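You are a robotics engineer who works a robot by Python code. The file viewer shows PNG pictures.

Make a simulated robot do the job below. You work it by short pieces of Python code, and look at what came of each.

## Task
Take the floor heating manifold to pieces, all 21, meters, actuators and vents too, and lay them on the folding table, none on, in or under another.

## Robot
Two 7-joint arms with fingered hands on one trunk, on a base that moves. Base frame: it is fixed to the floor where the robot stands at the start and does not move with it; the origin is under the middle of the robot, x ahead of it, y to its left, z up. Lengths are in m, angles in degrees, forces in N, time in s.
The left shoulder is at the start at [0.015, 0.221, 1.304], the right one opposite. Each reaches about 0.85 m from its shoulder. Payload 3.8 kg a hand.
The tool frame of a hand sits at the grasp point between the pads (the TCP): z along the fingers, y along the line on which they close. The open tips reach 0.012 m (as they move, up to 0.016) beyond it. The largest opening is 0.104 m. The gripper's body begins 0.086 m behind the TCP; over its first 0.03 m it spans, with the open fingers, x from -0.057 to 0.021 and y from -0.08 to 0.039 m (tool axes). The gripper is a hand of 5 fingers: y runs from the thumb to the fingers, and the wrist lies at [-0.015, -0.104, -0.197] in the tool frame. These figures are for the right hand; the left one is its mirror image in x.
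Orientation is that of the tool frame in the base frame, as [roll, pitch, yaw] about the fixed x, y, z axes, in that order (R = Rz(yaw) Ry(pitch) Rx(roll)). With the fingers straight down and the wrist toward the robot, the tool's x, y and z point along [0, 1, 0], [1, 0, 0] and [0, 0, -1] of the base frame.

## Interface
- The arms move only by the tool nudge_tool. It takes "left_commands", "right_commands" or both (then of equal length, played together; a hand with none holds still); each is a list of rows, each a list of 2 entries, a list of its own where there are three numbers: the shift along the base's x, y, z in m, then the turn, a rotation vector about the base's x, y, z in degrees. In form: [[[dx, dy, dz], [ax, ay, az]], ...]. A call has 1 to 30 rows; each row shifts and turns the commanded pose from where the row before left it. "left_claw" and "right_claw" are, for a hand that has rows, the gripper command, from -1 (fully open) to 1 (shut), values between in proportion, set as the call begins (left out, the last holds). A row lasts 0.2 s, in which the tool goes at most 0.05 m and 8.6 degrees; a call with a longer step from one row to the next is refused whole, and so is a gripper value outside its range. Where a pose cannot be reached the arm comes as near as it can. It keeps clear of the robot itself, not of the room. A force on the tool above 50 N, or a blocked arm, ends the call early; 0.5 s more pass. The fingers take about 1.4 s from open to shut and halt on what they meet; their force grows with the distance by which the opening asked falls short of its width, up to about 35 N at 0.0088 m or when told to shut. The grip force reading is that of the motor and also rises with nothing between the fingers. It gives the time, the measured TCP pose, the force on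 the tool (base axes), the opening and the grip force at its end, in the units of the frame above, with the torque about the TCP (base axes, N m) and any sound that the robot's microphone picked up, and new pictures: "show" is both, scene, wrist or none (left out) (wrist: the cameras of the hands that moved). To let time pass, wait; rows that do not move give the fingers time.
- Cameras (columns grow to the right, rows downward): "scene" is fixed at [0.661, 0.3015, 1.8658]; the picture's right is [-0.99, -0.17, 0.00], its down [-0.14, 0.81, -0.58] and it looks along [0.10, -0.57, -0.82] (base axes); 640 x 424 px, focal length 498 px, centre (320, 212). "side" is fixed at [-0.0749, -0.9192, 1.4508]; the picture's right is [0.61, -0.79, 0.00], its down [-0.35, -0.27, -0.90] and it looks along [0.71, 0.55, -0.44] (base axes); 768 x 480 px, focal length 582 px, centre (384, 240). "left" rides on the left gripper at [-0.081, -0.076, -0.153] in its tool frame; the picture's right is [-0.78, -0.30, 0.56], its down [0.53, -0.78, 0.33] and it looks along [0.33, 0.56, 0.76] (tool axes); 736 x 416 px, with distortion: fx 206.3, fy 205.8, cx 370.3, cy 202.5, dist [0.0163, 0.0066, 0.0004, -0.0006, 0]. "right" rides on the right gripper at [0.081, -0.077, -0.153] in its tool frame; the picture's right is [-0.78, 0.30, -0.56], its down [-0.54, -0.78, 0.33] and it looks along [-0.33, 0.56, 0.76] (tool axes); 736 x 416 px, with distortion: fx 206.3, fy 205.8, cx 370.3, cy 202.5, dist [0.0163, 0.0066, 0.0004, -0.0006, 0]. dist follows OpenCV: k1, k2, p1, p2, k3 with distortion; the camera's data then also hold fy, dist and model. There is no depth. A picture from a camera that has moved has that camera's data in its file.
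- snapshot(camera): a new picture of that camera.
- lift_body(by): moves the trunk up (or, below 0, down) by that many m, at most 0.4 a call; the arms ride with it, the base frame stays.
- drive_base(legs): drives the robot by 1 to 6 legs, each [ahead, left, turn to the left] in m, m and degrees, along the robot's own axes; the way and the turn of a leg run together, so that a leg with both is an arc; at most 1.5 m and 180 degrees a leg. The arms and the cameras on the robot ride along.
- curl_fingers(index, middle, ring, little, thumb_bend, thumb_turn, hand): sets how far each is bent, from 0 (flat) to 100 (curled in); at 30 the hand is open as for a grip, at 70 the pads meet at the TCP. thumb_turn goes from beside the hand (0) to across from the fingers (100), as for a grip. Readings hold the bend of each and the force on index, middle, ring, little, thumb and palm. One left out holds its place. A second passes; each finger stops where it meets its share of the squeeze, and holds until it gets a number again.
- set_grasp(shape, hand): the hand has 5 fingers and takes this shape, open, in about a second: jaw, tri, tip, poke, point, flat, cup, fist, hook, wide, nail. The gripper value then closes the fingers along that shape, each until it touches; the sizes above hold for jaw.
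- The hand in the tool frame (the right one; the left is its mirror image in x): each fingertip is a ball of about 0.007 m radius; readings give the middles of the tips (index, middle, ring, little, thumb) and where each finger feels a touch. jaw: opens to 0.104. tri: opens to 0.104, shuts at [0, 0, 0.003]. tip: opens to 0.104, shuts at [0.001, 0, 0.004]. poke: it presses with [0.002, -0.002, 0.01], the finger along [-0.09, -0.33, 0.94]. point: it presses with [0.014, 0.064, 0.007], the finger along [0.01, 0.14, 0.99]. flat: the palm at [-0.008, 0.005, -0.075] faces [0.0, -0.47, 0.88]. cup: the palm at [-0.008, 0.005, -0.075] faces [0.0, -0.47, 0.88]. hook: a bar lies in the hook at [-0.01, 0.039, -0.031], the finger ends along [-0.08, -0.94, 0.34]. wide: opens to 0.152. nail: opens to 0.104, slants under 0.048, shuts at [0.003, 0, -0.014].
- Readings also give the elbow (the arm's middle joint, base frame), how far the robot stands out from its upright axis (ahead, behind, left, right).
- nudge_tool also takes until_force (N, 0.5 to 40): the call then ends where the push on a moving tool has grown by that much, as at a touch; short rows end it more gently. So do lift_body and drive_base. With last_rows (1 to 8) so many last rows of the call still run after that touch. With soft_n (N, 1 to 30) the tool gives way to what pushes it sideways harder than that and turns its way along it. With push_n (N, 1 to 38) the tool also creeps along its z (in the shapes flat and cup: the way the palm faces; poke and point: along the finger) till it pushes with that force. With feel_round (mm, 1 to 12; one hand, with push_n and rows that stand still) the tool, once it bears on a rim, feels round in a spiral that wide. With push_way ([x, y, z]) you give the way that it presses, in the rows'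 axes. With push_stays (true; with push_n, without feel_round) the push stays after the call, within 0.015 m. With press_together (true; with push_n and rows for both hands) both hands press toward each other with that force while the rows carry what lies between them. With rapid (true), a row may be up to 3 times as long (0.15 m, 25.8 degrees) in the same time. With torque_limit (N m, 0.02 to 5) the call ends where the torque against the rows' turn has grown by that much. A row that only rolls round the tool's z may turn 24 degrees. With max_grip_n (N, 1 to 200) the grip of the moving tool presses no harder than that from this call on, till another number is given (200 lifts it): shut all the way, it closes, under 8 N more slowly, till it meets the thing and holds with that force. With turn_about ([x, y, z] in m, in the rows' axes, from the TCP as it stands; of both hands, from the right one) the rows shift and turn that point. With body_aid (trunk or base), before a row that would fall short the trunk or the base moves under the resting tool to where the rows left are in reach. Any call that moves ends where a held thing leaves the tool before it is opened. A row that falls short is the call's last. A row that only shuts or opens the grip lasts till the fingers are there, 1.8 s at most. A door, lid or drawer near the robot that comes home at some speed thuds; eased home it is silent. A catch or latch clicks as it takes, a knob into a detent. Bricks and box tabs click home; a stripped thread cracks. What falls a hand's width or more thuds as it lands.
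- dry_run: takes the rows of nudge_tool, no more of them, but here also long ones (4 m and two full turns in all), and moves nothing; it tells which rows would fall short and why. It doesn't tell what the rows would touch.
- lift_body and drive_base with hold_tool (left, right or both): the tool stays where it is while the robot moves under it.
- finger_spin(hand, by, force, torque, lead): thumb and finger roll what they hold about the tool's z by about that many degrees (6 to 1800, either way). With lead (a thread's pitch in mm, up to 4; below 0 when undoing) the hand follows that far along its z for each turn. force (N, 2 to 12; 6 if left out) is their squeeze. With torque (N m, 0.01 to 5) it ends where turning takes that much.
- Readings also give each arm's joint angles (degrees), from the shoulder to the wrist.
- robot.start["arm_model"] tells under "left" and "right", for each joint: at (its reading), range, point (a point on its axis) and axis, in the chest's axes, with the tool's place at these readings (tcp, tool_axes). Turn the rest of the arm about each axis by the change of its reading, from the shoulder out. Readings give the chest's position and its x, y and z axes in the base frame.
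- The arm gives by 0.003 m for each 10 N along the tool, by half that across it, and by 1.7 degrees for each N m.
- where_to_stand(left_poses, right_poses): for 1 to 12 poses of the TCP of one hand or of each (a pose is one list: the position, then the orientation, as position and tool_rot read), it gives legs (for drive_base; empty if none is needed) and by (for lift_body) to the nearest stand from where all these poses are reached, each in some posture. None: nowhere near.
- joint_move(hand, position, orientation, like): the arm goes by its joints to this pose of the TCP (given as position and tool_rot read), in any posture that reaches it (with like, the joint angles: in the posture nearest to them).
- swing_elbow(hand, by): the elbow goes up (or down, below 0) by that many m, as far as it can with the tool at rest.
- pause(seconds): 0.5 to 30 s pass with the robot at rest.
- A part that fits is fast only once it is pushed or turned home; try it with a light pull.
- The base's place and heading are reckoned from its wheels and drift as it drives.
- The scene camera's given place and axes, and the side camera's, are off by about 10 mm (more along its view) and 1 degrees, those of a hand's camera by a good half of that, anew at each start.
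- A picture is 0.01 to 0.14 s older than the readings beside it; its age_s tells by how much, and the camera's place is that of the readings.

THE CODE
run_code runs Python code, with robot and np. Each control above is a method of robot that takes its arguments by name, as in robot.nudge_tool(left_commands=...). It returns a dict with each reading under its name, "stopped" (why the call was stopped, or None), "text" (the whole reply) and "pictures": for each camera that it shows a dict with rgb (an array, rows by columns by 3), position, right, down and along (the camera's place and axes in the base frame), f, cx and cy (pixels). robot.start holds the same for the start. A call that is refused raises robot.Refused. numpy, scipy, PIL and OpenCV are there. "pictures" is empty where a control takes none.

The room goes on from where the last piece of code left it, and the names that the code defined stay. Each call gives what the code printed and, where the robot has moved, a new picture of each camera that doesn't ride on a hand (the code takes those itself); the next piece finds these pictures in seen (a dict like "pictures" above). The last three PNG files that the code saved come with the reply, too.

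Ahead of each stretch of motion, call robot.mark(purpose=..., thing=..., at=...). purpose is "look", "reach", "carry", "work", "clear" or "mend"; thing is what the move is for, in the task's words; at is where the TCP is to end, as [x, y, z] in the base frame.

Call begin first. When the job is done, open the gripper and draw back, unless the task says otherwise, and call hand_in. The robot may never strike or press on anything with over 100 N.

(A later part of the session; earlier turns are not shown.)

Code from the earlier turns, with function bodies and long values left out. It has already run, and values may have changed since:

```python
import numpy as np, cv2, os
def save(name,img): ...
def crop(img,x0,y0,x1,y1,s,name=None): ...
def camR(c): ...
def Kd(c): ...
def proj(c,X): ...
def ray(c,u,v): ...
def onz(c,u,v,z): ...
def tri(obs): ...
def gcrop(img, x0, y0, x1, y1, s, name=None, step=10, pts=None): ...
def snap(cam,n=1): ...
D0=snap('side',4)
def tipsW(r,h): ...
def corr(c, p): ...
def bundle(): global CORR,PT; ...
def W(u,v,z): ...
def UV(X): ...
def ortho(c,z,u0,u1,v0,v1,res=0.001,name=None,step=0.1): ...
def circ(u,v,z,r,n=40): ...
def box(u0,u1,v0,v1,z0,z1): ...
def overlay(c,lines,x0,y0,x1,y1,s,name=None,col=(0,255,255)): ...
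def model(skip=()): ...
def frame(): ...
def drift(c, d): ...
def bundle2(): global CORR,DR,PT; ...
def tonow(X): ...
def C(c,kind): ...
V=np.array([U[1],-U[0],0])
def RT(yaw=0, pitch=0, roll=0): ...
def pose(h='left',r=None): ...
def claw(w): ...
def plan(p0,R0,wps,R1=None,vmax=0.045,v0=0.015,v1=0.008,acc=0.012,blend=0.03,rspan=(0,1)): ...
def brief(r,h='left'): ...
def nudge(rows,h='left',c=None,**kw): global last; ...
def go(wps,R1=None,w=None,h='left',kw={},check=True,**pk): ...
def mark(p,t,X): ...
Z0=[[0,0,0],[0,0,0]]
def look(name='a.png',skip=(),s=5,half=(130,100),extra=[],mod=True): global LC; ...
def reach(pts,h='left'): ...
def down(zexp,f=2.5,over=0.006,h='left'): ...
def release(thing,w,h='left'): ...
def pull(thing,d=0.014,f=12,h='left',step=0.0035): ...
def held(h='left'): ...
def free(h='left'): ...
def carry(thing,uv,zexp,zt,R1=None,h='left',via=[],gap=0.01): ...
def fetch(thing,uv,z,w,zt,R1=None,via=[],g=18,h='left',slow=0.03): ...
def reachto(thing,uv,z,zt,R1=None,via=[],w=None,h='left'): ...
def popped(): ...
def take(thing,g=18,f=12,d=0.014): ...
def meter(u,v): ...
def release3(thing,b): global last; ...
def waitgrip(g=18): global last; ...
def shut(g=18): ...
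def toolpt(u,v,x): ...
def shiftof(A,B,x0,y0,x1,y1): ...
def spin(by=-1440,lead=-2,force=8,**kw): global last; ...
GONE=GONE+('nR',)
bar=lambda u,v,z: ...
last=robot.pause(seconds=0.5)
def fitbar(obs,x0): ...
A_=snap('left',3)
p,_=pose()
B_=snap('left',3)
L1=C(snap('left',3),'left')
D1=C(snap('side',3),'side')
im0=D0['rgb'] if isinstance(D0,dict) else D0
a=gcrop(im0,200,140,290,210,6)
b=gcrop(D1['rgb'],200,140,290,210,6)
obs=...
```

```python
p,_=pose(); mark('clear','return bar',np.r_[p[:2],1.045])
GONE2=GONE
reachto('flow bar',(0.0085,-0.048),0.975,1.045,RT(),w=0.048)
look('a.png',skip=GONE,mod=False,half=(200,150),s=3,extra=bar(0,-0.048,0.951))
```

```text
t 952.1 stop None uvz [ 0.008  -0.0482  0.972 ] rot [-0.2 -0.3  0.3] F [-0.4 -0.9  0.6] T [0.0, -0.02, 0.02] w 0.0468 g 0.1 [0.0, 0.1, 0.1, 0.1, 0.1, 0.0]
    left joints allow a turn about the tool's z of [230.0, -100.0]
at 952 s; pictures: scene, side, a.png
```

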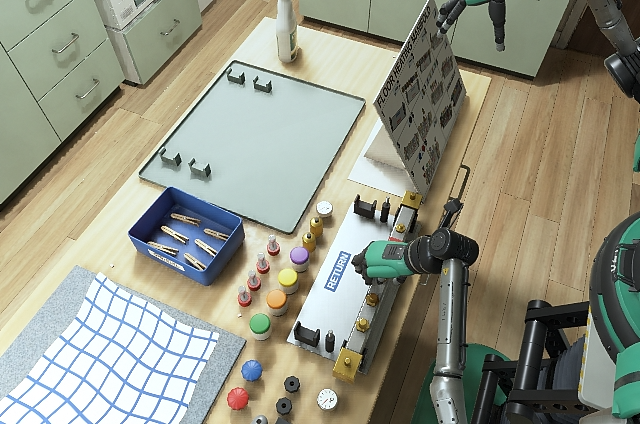

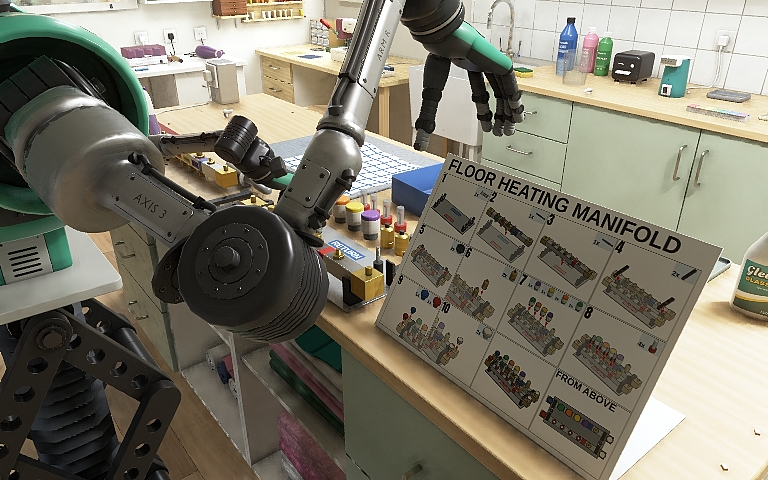

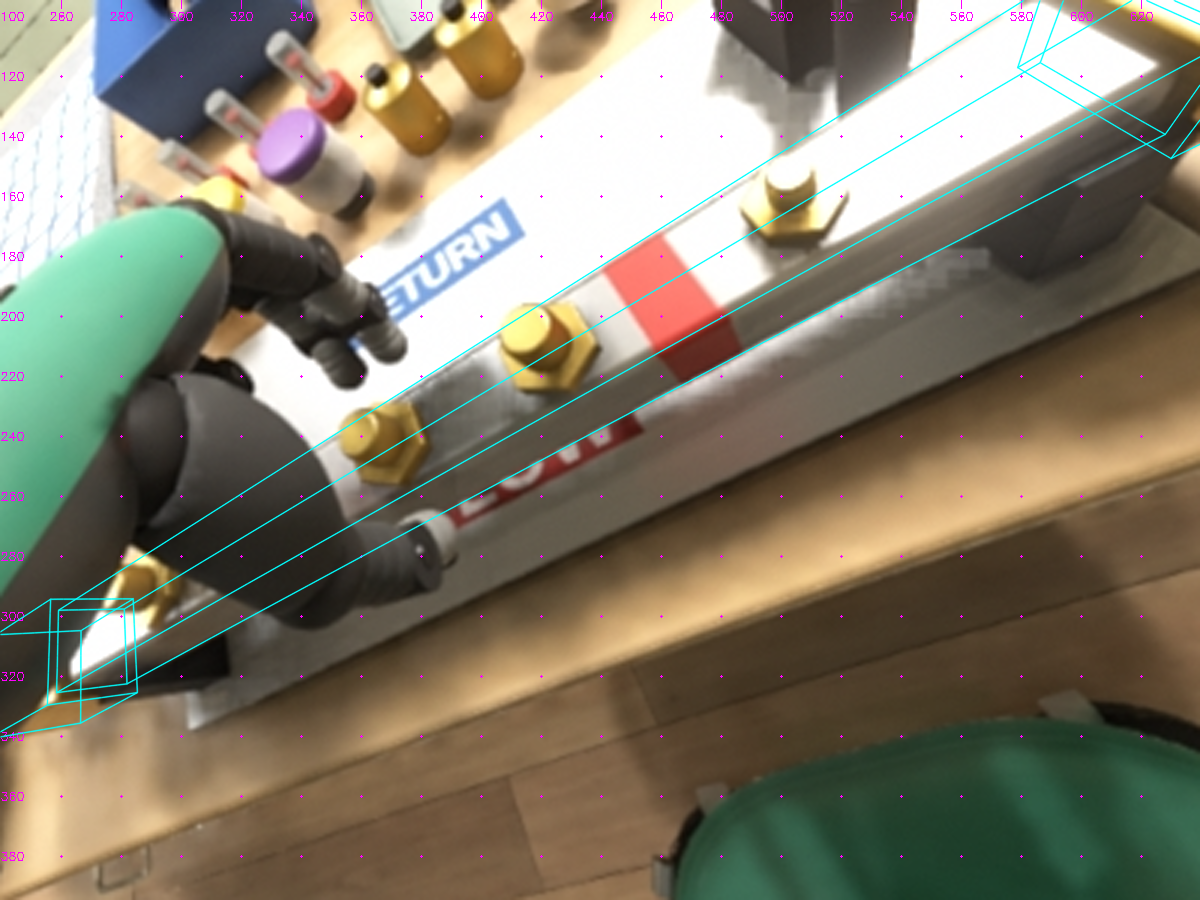

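```python
mark('reach','flow bar',W(0.0085,-0.048,0.956))
nudge([[[0,0,-0.0042],[0,0,0]]]*4,until_force=4)
assert last['stopped'] is None
shut(32)
print(last['left_fingertips'])
look('a.png',skip=GONE,mod=False,half=(200,150),s=3,extra=bar(0,-0.048,0.951))
```

```text
t 953.3 stop None uvz [ 0.0076 -0.0479  0.9564] rot [-0.2 -0.3  0.3] F [-0.2 -0.1  0.5] T [-0.01, -0.02, -0.02] w 0.0468 g 0.1 [0.1, 0.1, 0.1, 0.1, 0.0, 0.0]
    left joints allow a turn about the tool's z of [230.0, -40.0]
t 954.6 stop None uvz [ 0.0075 -0.0482  0.9545] rot [-0.2 -0.3  0.3] F [-0.4 -0.  -0.6] T [0.0, -0.03, -0.02] w 0.0272 g 32.3 [10.7, 10.5, 0.0, 0.1, 21.7, 0.1]
    left_mean force [0.12, 0.02, 0.15]
    left_touch [[-0.0076, 0.0148, 0.0038], [0.0088, 0.0147, 0.0037], None, None, [0.0001, -0.0172, 0.0031]]
    right_mean force [-0.13, 0.01, 0.19]
    left joints allow a turn about the tool's z of [230.0, -40.0]
[[-0.0077, 0.0192, 0.0037], [0.0085, 0.0192, 0.0045], [0.0253, -0.0075, -0.0569], [0.0364, -0.0079, -0.0639], [0.0005, -0.0227, 0.0027]]
at 955 s; pictures: scene, side, a.png
```

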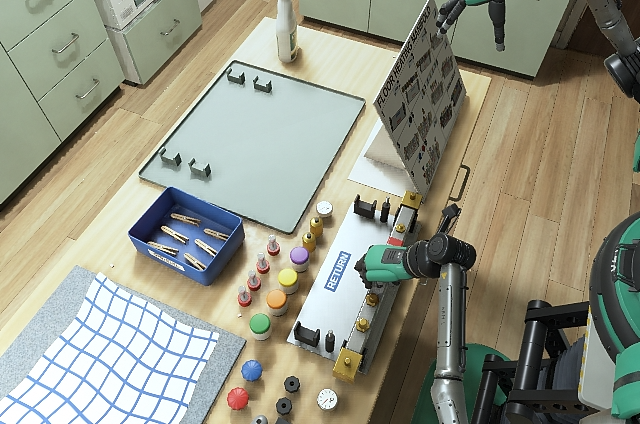

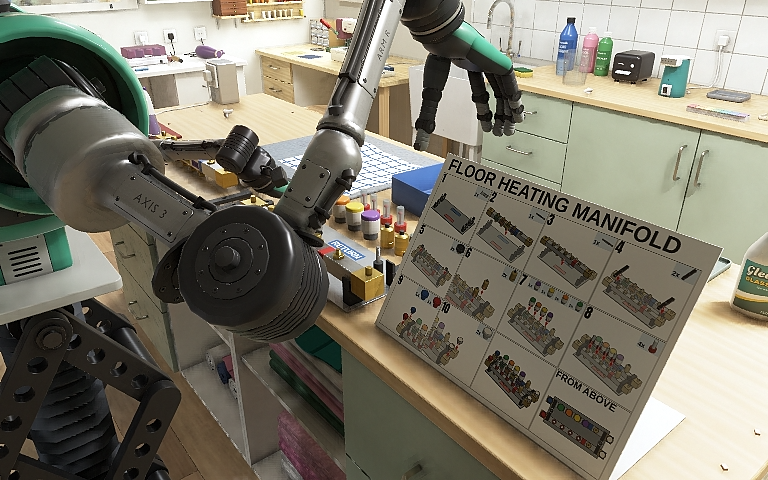

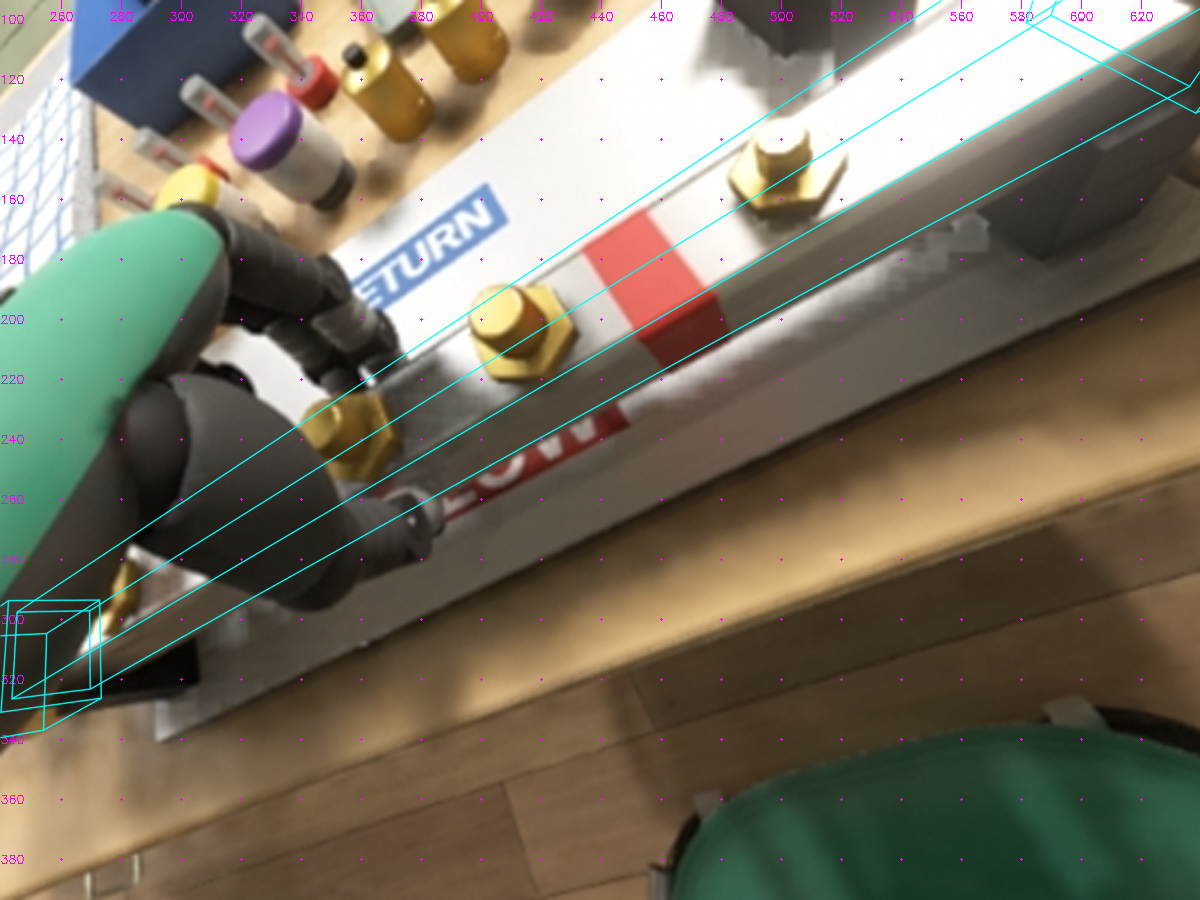

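```python
mark('work','flow bar',W(0.0075,-0.048,0.995))
nudge([[[0,0,0.004],[0,0,0]]]*10,until_force=15)
print(last['left_fingertips'])
L1=C(snap('left',2),'left'); S1=C(snap('scene',3),'scene')
p,_=pose(); q=UV(p)
overlay(L1,bar(0,-0.048,q[2]-0.0045),220,0,736,380,2.2,'a.png')
overlay(S1,bar(0,-0.048,q[2]-0.0045),280,170,470,410,4,'b.png')
```

```text
t 957.2 stop None uvz [ 0.0092 -0.0478  0.9937] rot [-0.1 -0.2  0.3] F [ 0.7 -1.1 -9.3] T [-0.01, 0.0, 0.0] w 0.0227 g 31.6 [14.5, 14.6, 0.1, 0.1, 28.9, 0.0]
    left_touch [[-0.007, 0.0154, 0.0043], [0.0084, 0.0158, 0.0043], None, None, [-0.0005, -0.0161, 0.003]]
    left joints allow a turn about the tool's z of [240.0, -30.0]
[[-0.0067, 0.0201, 0.0043], [0.0086, 0.0195, 0.004], [0.0256, -0.005, -0.0652], [0.0366, -0.0067, -0.0708], [-0.001, -0.0214, 0.0027]]
at 957 s; pictures: scene, side, a.png, b.png
```

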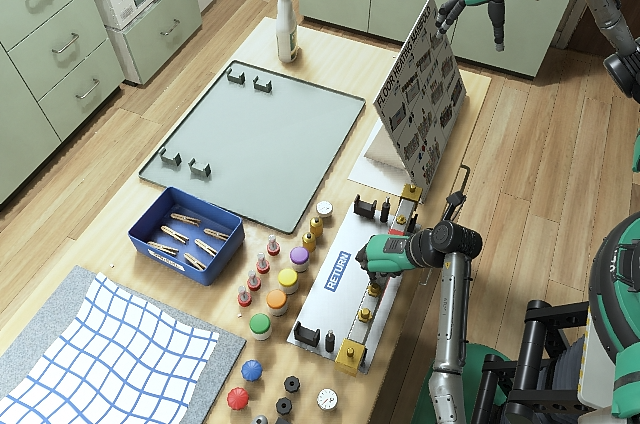

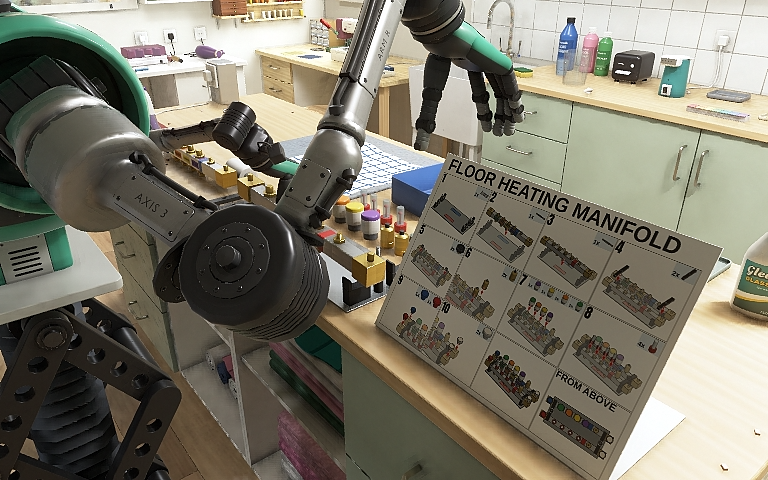

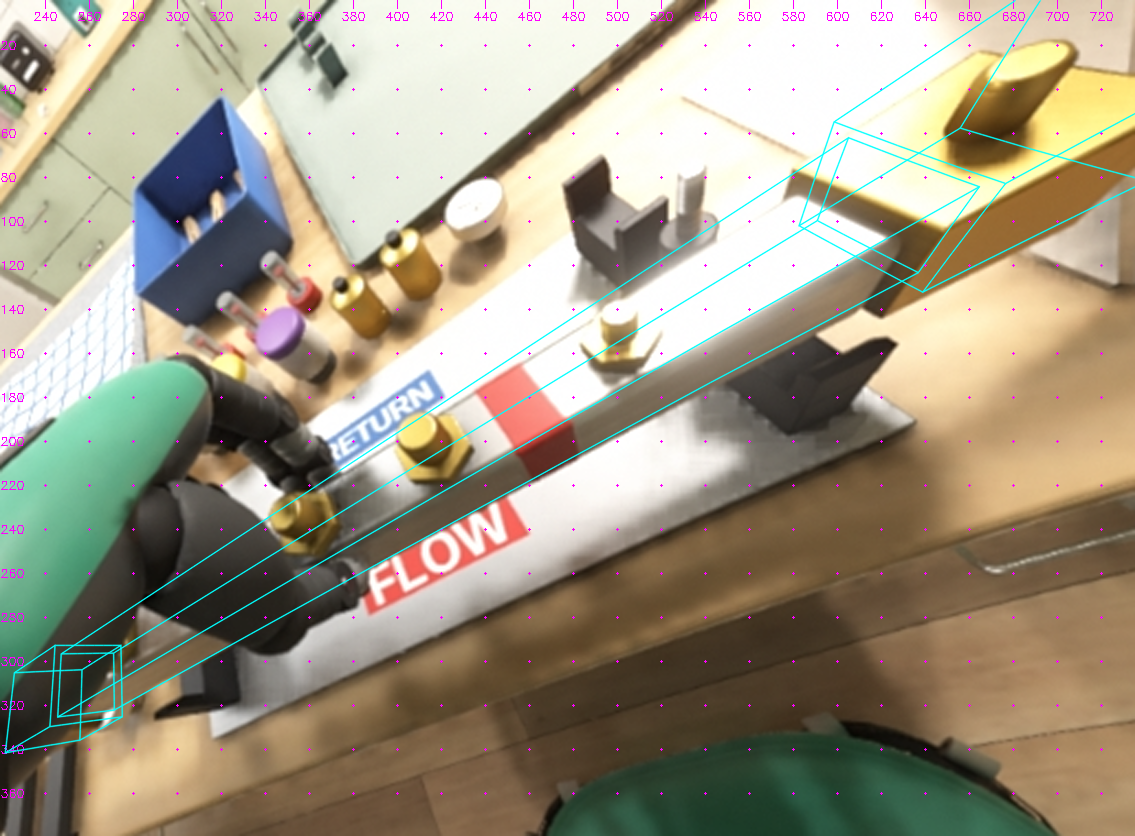

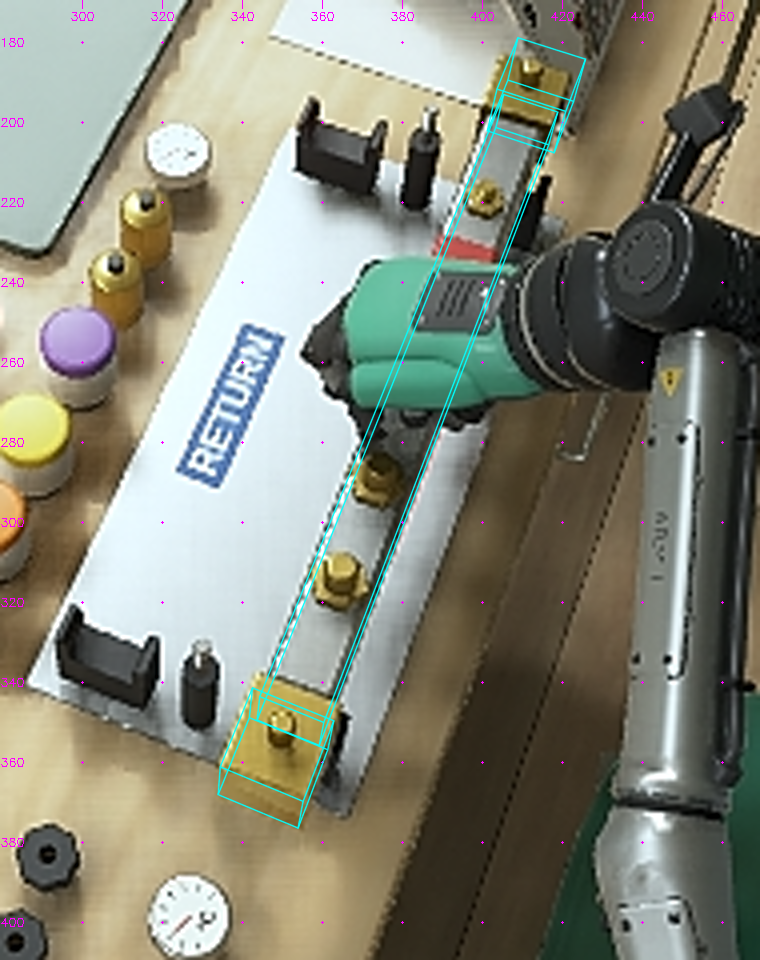

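```python
obs=[(L1,(-0.179,0.019,0.019),(578.5,77)),(L1,(-0.179,-0.019,0.019),(648,105)),(L1,(-0.179,-0.019,-0.019),(620,143)),
(S1,(0.179,0.019,0.019),(343,337.5)),(S1,(0.179,-0.019,0.019),(364.5,346)),(S1,(0.217,-0.019,0.019),(356,368)),(S1,(0.217,0.019,0.019),(335,359.5)),
(S1,(-0.179,0.019,0.019),(400,193)),(S1,(-0.179,-0.019,0.019),(418.5,199.5))]
xb=fitbar(obs,[0.0,-0.048,0.99])
```

```text
centre [ 8.000e-04 -4.650e-02  9.846e-01] about U,V,z [3.1 4.  1. ] res [ 3.2 -0.  -1.  -3.3 -1.4  2.6  0.   2.2 -0.8  1.2  0.4 -1.   0.3 -0.3
  0.   3.1 -1.4  1.3]
at 957 s; pictures: none, as the robot has not moved
```

```python
p,_=pose(); mark('carry','flow bar',W(0.669,-0.056,0.942))
go([np.r_[p[:2],1.052],W(0.669,-0.056,1.052),W(0.669,-0.056,0.992)],RT(roll=-4),vmax=0.036,acc=0.006,v0=0.008,v1=0.006,blend=0.03,rspan=(0.0,0.15))
print(last['left_fingertips'])
L1=C(snap('left',2),'left'); D1=C(snap('side',3),'side')
p,_=pose(); q=UV(p)
overlay(L1,bar(q[0]-0.008,q[1],q[2]-0.009),220,0,736,380,2.2,'a.png')
overlay(D1,bar(q[0]-0.008,q[1],q[2]-0.009),120,100,270,210,8,'b.png')
```

```text
t 963.3 stop None uvz [ 0.6697 -0.0553  0.9923] rot [-3.8  0.7 -0.1] F [  0.1  -0.3 -10.5] T [-0.02, -0.02, 0.03] w 0.0203 g 32.5 [15.3, 14.2, 0.1, 0.0, 29.2, 0.0]
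    left_touch [[-0.0102, 0.0149, 0.004], [0.0074, 0.0151, 0.0038], None, None, [-0.0031, -0.017, 0.0035]]
    left joints allow a turn about the tool's z of [30.0, -20.0]
[[-0.0109, 0.0192, 0.0036], [0.0067, 0.0191, 0.0039], [0.0249, -0.0044, -0.0655], [0.0366, -0.0067, -0.0708], [-0.0027, -0.0216, 0.0031]]
at 963 s; pictures: scene, side, a.png, b.png
```

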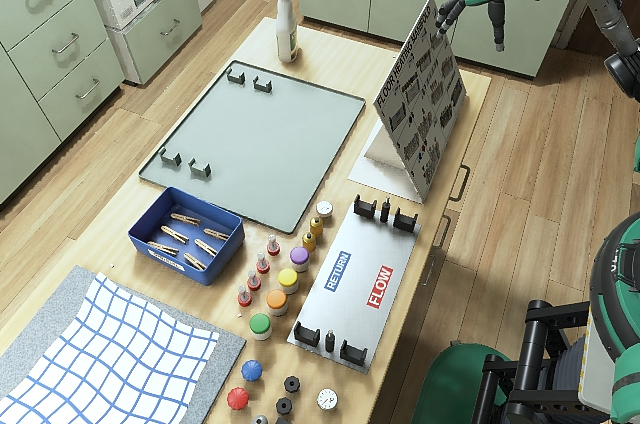

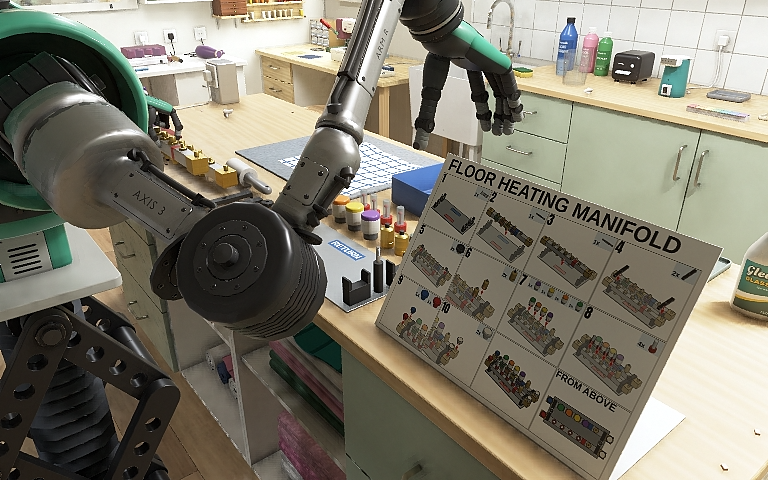

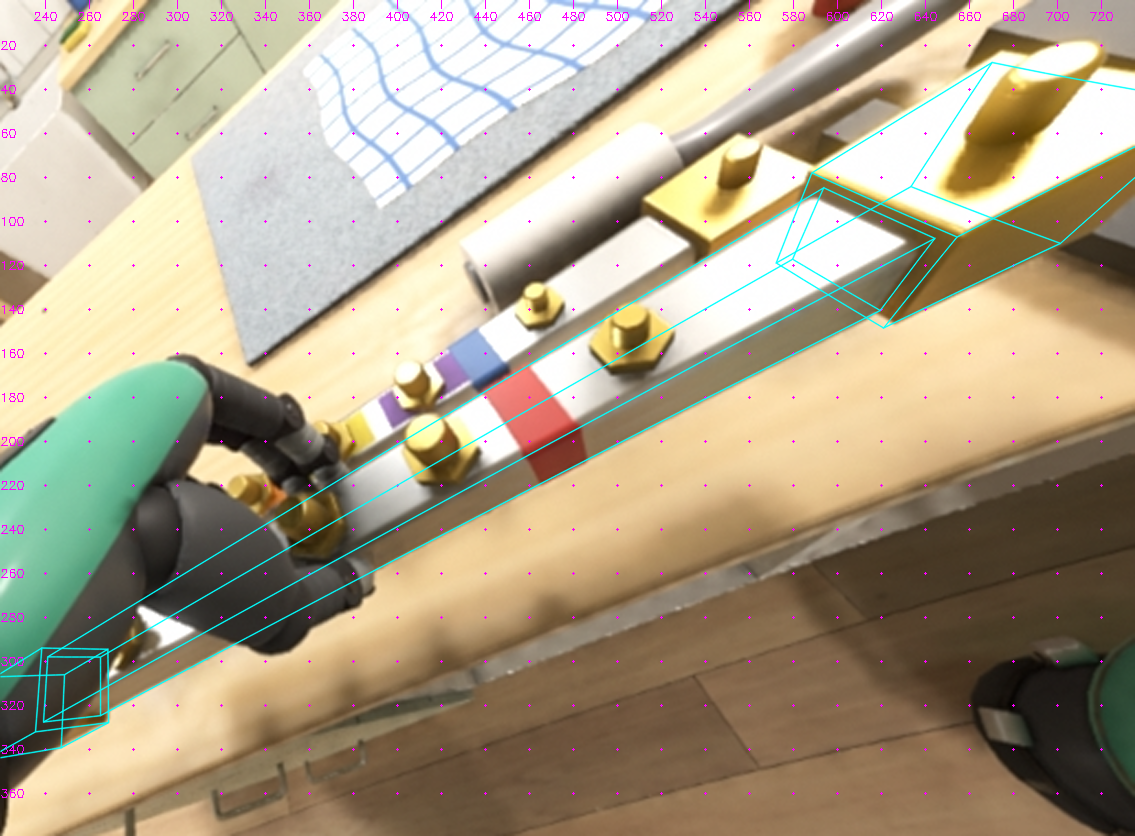

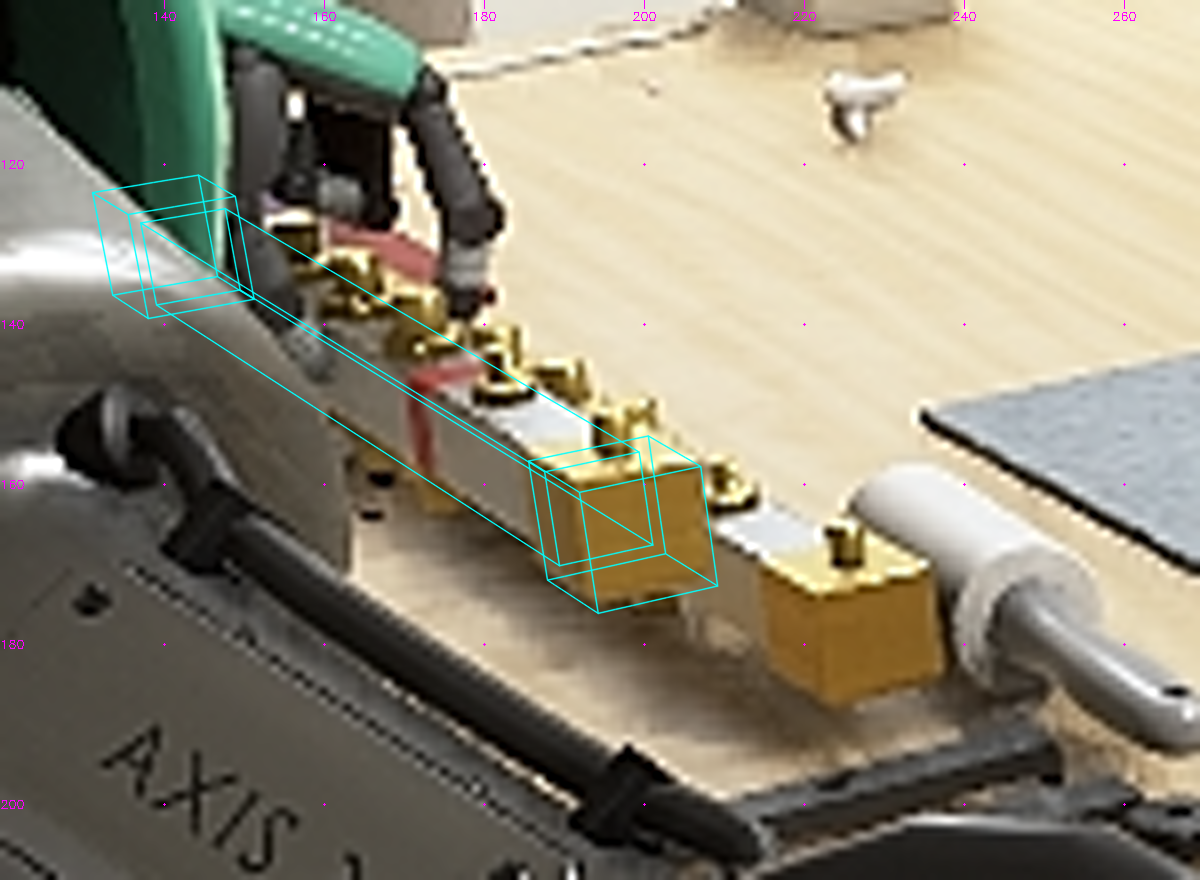

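```python
mark('carry','flow bar',W(0.669,-0.056,0.942))
rows=[[[0,0,-0.005],[0,0,0]]]*8+[[[0,0,-0.003],[0,0,0]]]+[[[0,0,-0.0012],[0,0,0]]]*10
nudge(rows,until_force=6)
L1=C(snap('left',2),'left'); D1=C(snap('side',3),'side')
p,_=pose(); q=UV(p)
overlay(L1,bar(0.661,q[1],0.935),220,0,736,380,2.2,'a.png')
overlay(D1,bar(0.661,q[1],0.935),120,100,270,210,8,'b.png')
```

```text
t 967.7 stop stopped in row 19 (left hand): the force on the tool changed by as much as was asked; the commanded pose now lies on the row's line, as far along as the tool got uvz [ 0.6679 -0.0564  0.9434] rot [-3.8  0.7 -0.1] F [-0.5 -0.3 -8.2] T [0.03, -0.04, 0.02] w 0.0203 g 31.7 [14.6, 15.6, 0.1, 0.1, 30.0, 0.0]
    left_touch [[-0.0096, 0.0148, 0.0042], [0.0067, 0.0157, 0.0043], None, None, [-0.0011, -0.0172, 0.0029]]
    left joints allow a turn about the tool's z of [20.0, -10.0]
    stopped in row 19 (left hand) the force on the tool changed by as much as was asked; the commanded pose now lies on the row's line, as far along as the tool got
at 968 s; pictures: scene, side, a.png, b.png
```

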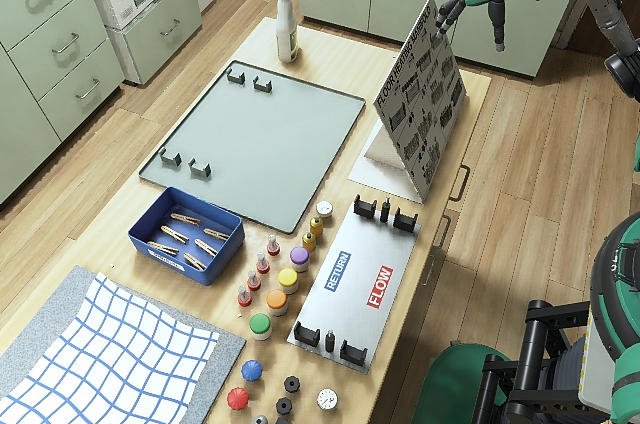

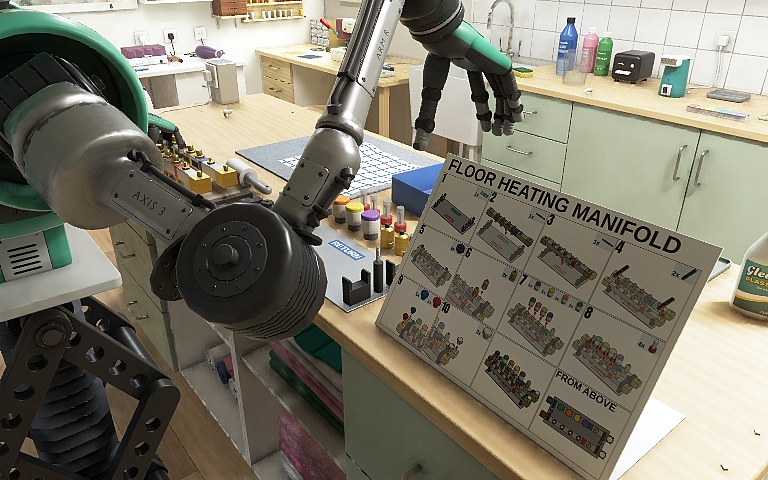

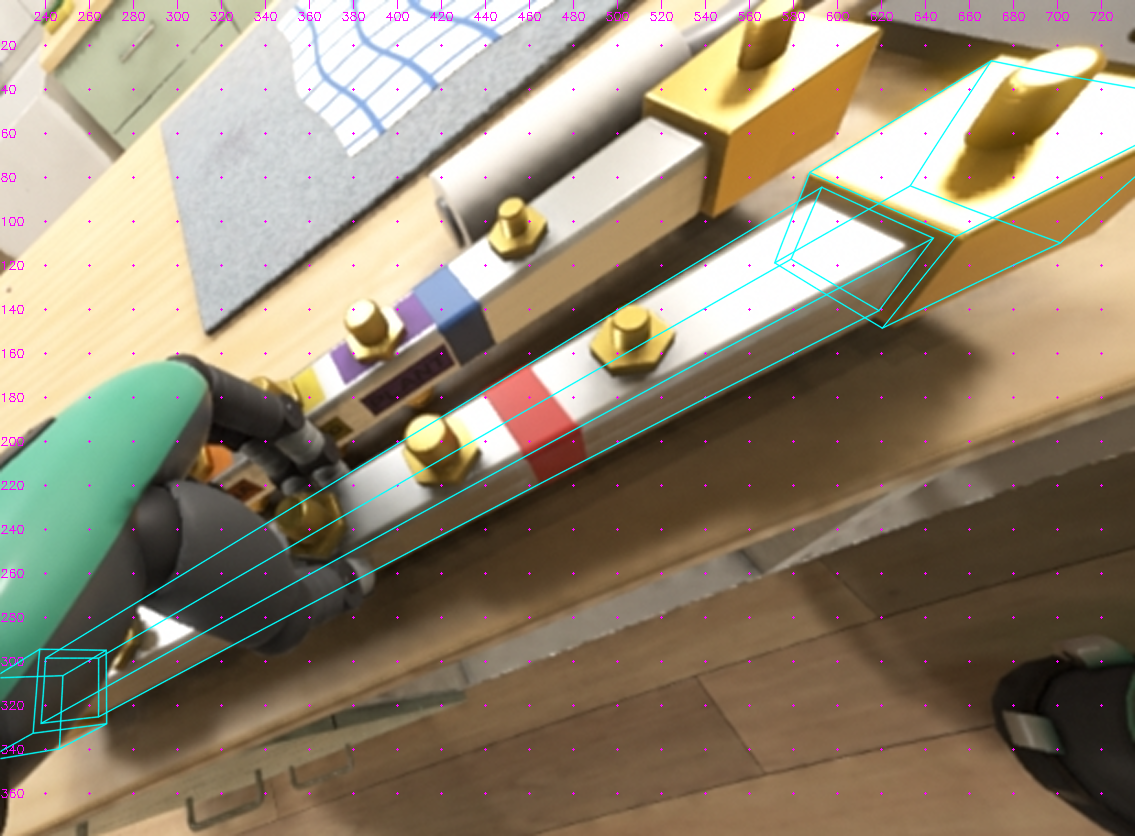

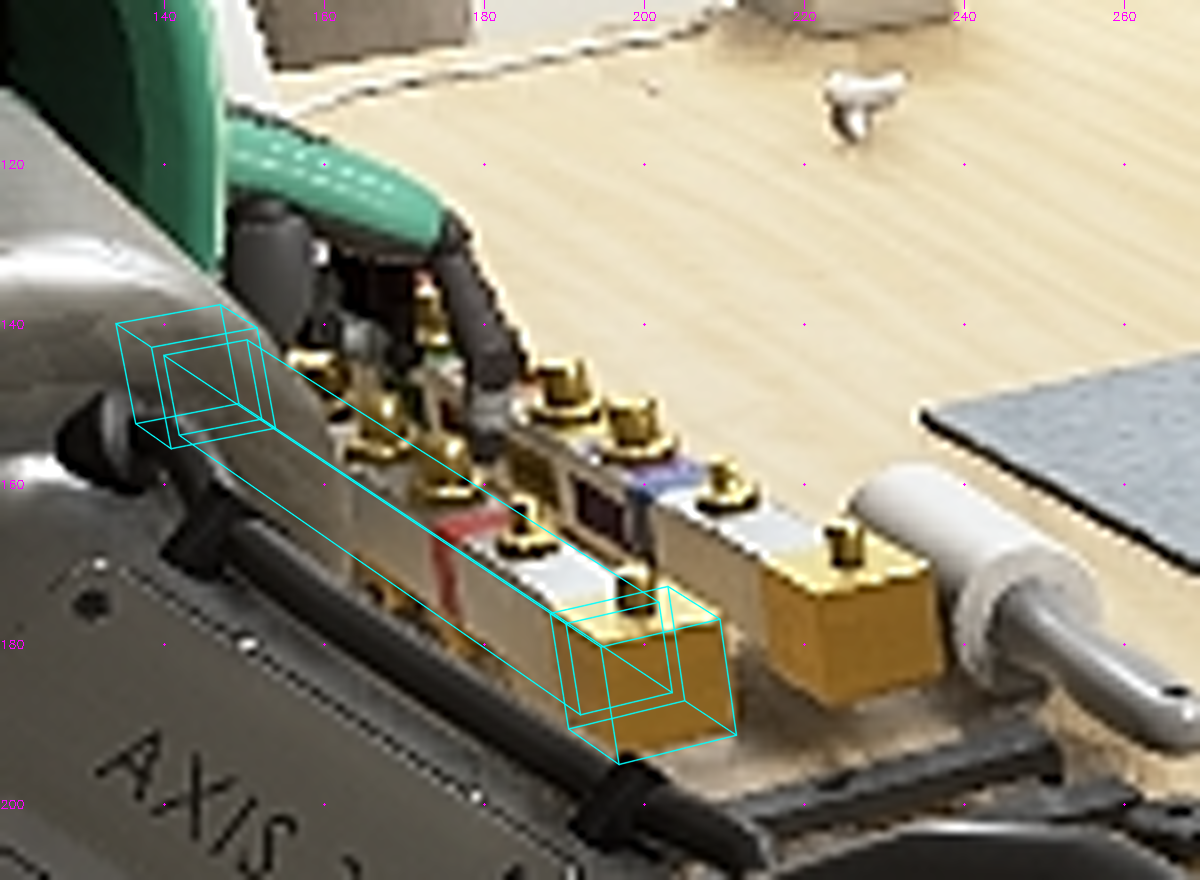

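```python
nudge([[[0,0,-0.0012],[0,0,0]]]*3+[Z0,Z0])
fz=last['left_ft_force'][2]
if fz<-3.5: nudge([[[0,0,-0.001],[0,0,0]],Z0])
fz=last['left_ft_force'][2]
if fz>-3.5:
    p,_=pose(); mark('clear','flow bar',p+[0,0,0.09])
    nudge([Z0]*6,c=claw(0.040)); print(last['left_fingertips'])
L1=C(snap('left',2),'left'); D1=C(snap('side',3),'side')
overlay(L1,bar(0.661,-0.056,0.935),220,0,736,380,2.2,'a.png')
overlay(D1,bar(0.661,-0.056,0.935),120,100,270,210,8,'b.png')
```

```text
t 968.7 stop None uvz [ 0.668  -0.0565  0.9429] rot [-3.9  0.5  0.1] F [ 1.6 -0.1 -1. ] T [0.05, -0.07, 0.03] w 0.02 g 31.5 [14.8, 16.3, 0.0, 0.1, 31.0, 0.0]
    left_mean force [0.38, 1.29, -0.94]
    left_touch [[-0.0111, 0.0148, 0.004], [0.0071, 0.0162, 0.0045], None, None, [-0.0018, -0.0163, 0.0031]]
    right_mean force [0.04, -0.04, -0.02]
    left joints allow a turn about the tool's z of [20.0, -10.0]
t 972.1 stop None uvz [ 0.6681 -0.0562  0.9431] rot [-3.8  0.2 -0. ] F [-0.9 -2.1  1. ] T [0.0, -0.06, -0.03] w 0.0392 g 0.0 [0.0, 2.1, 0.0, 0.1, 0.0, 0.1]
    left_mean force [-1.13, -0.17, -0.88]
    left_touch [None, [0.0096, 0.0501, -0.0077], None, None, None]
    right_mean force [0.12, -0.2, 0.21]
    left joints allow a turn about the tool's z of [20.0, -10.0]
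[[-0.009, 0.0272, 0.0036], [0.009, 0.0267, 0.0041], [0.0249, -0.0068, -0.0557], [0.0363, -0.008, -0.062], [0.0001, -0.0284, 0.0032]]
at 972 s; pictures: scene, side, a.png, b.png
```

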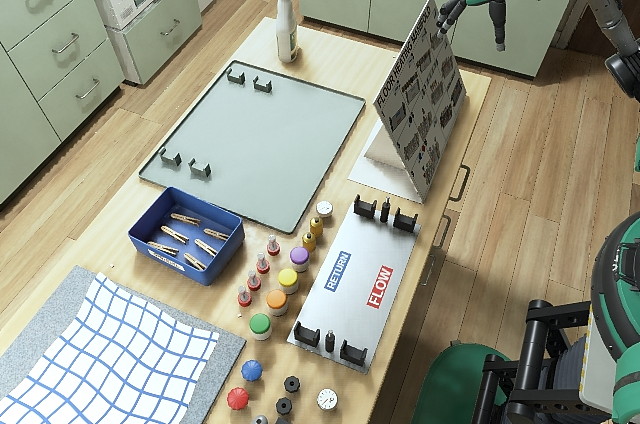

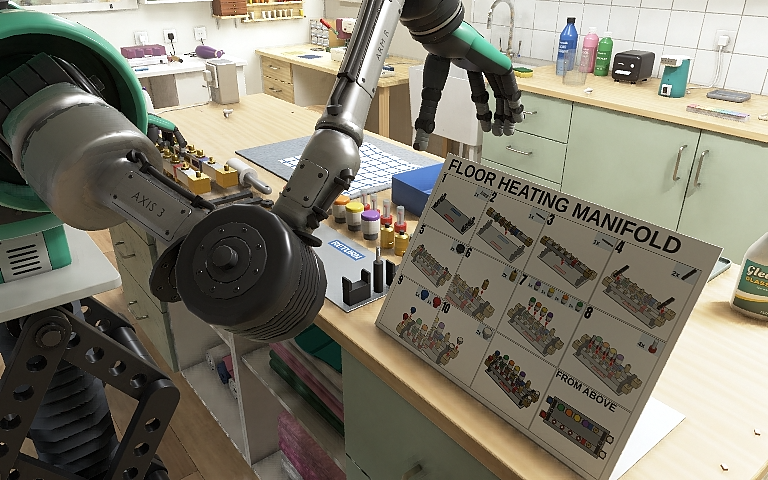

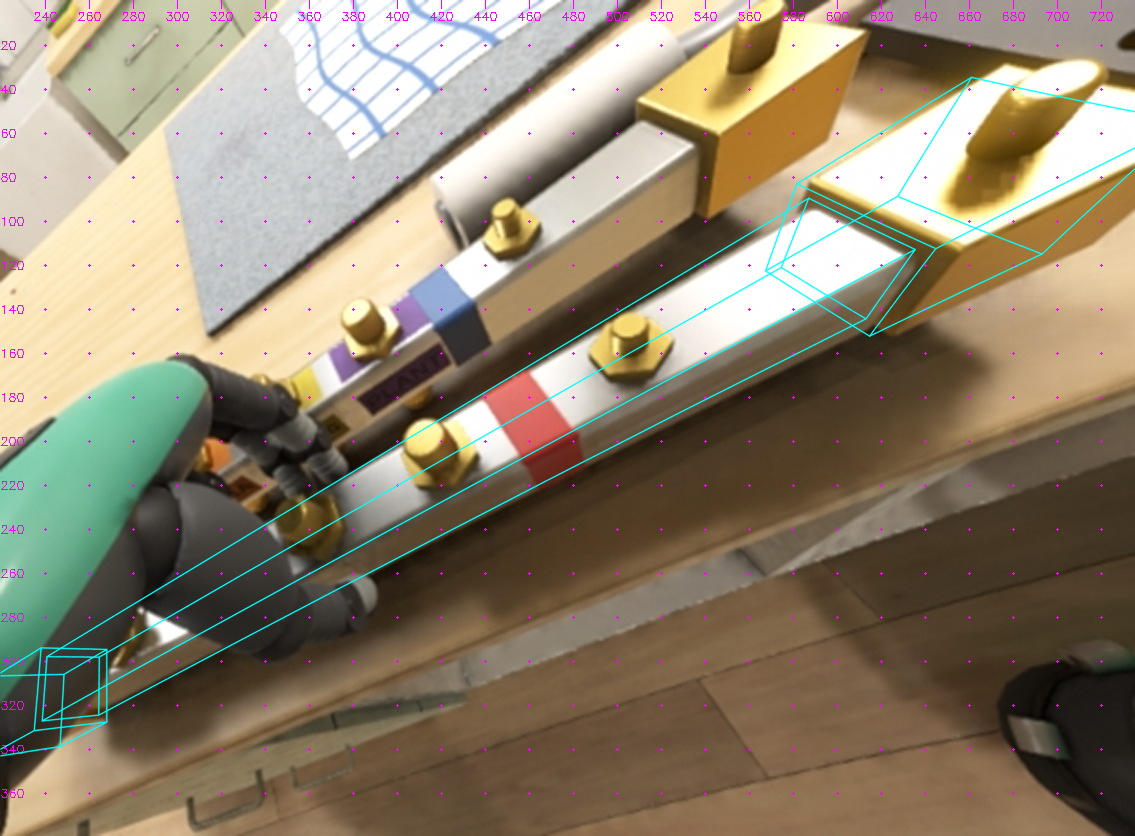

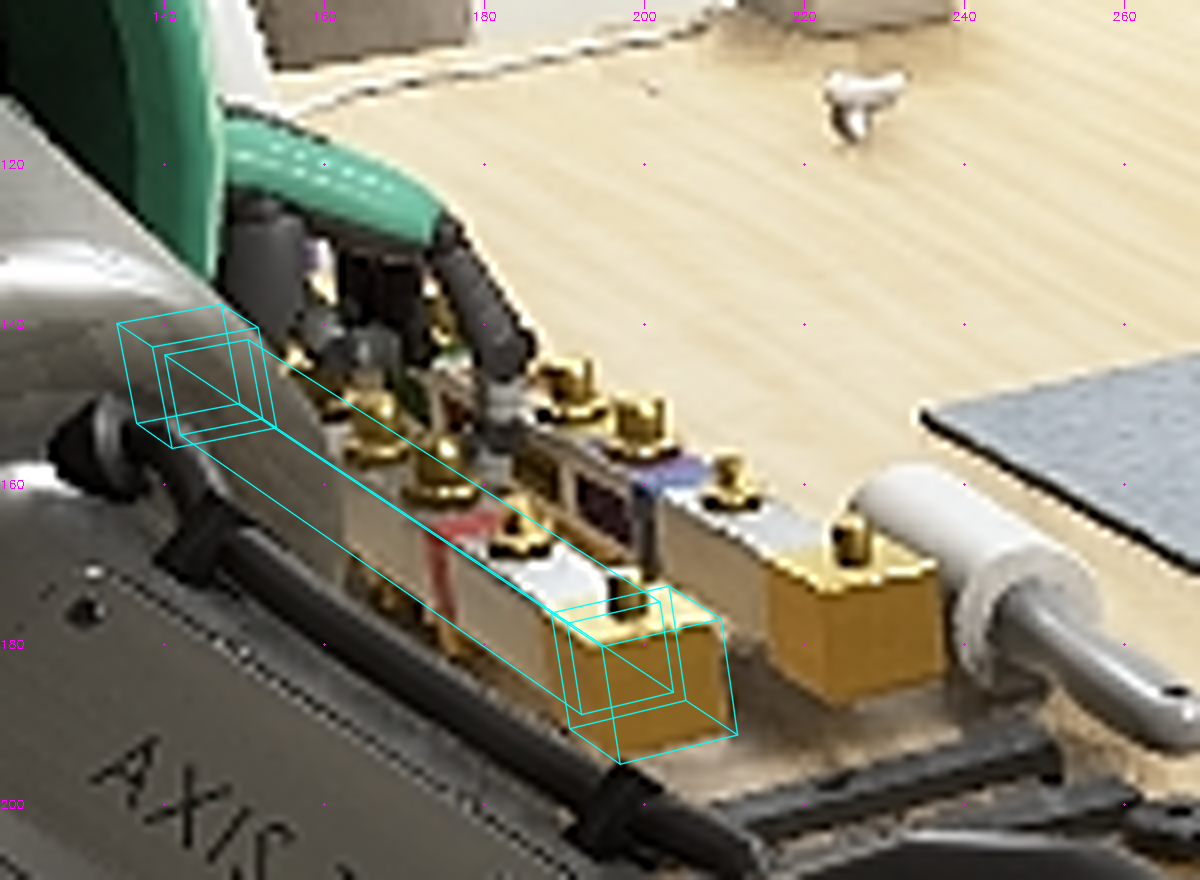

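```python
p,_=pose(); mark('clear','flow bar',np.r_[p[:2],1.025])
def row(dv,dz): return [[float(x) for x in dv*V+np.array([0,0,dz])],[0,0,0]]
rows=[row(-0.0005,0.0006)]*4+[row(0,0.001)]*2+[row(0,0.002),row(0,0.003),row(0,0.005),row(0,0.007),row(0,0.01),row(0,0.014),row(0,0.018),row(0,0.018)]
nudge(rows)
L1=C(snap('left',2),'left'); D1=C(snap('side',3),'side')
overlay(L1,bar(0.661,-0.056,0.935)+bar(0.661,0.008,0.935),220,0,736,380,2.2,'a.png')
overlay(D1,[],120,100,290,210,7,'b.png')
```

```text
t 976.1 stop None uvz [ 0.6677 -0.0576  1.0195] rot [-4.1  1.  -0. ] F [ 0.4 -0.3 -0.3] T [0.02, 0.01, 0.01] w 0.0394 g 0.0 [0.1, 0.1, 0.0, 0.1, 0.0, 0.1]
    left joints allow a turn about the tool's z of [30.0, -140.0]
at 976 s; pictures: scene, side, a.png, b.png
```

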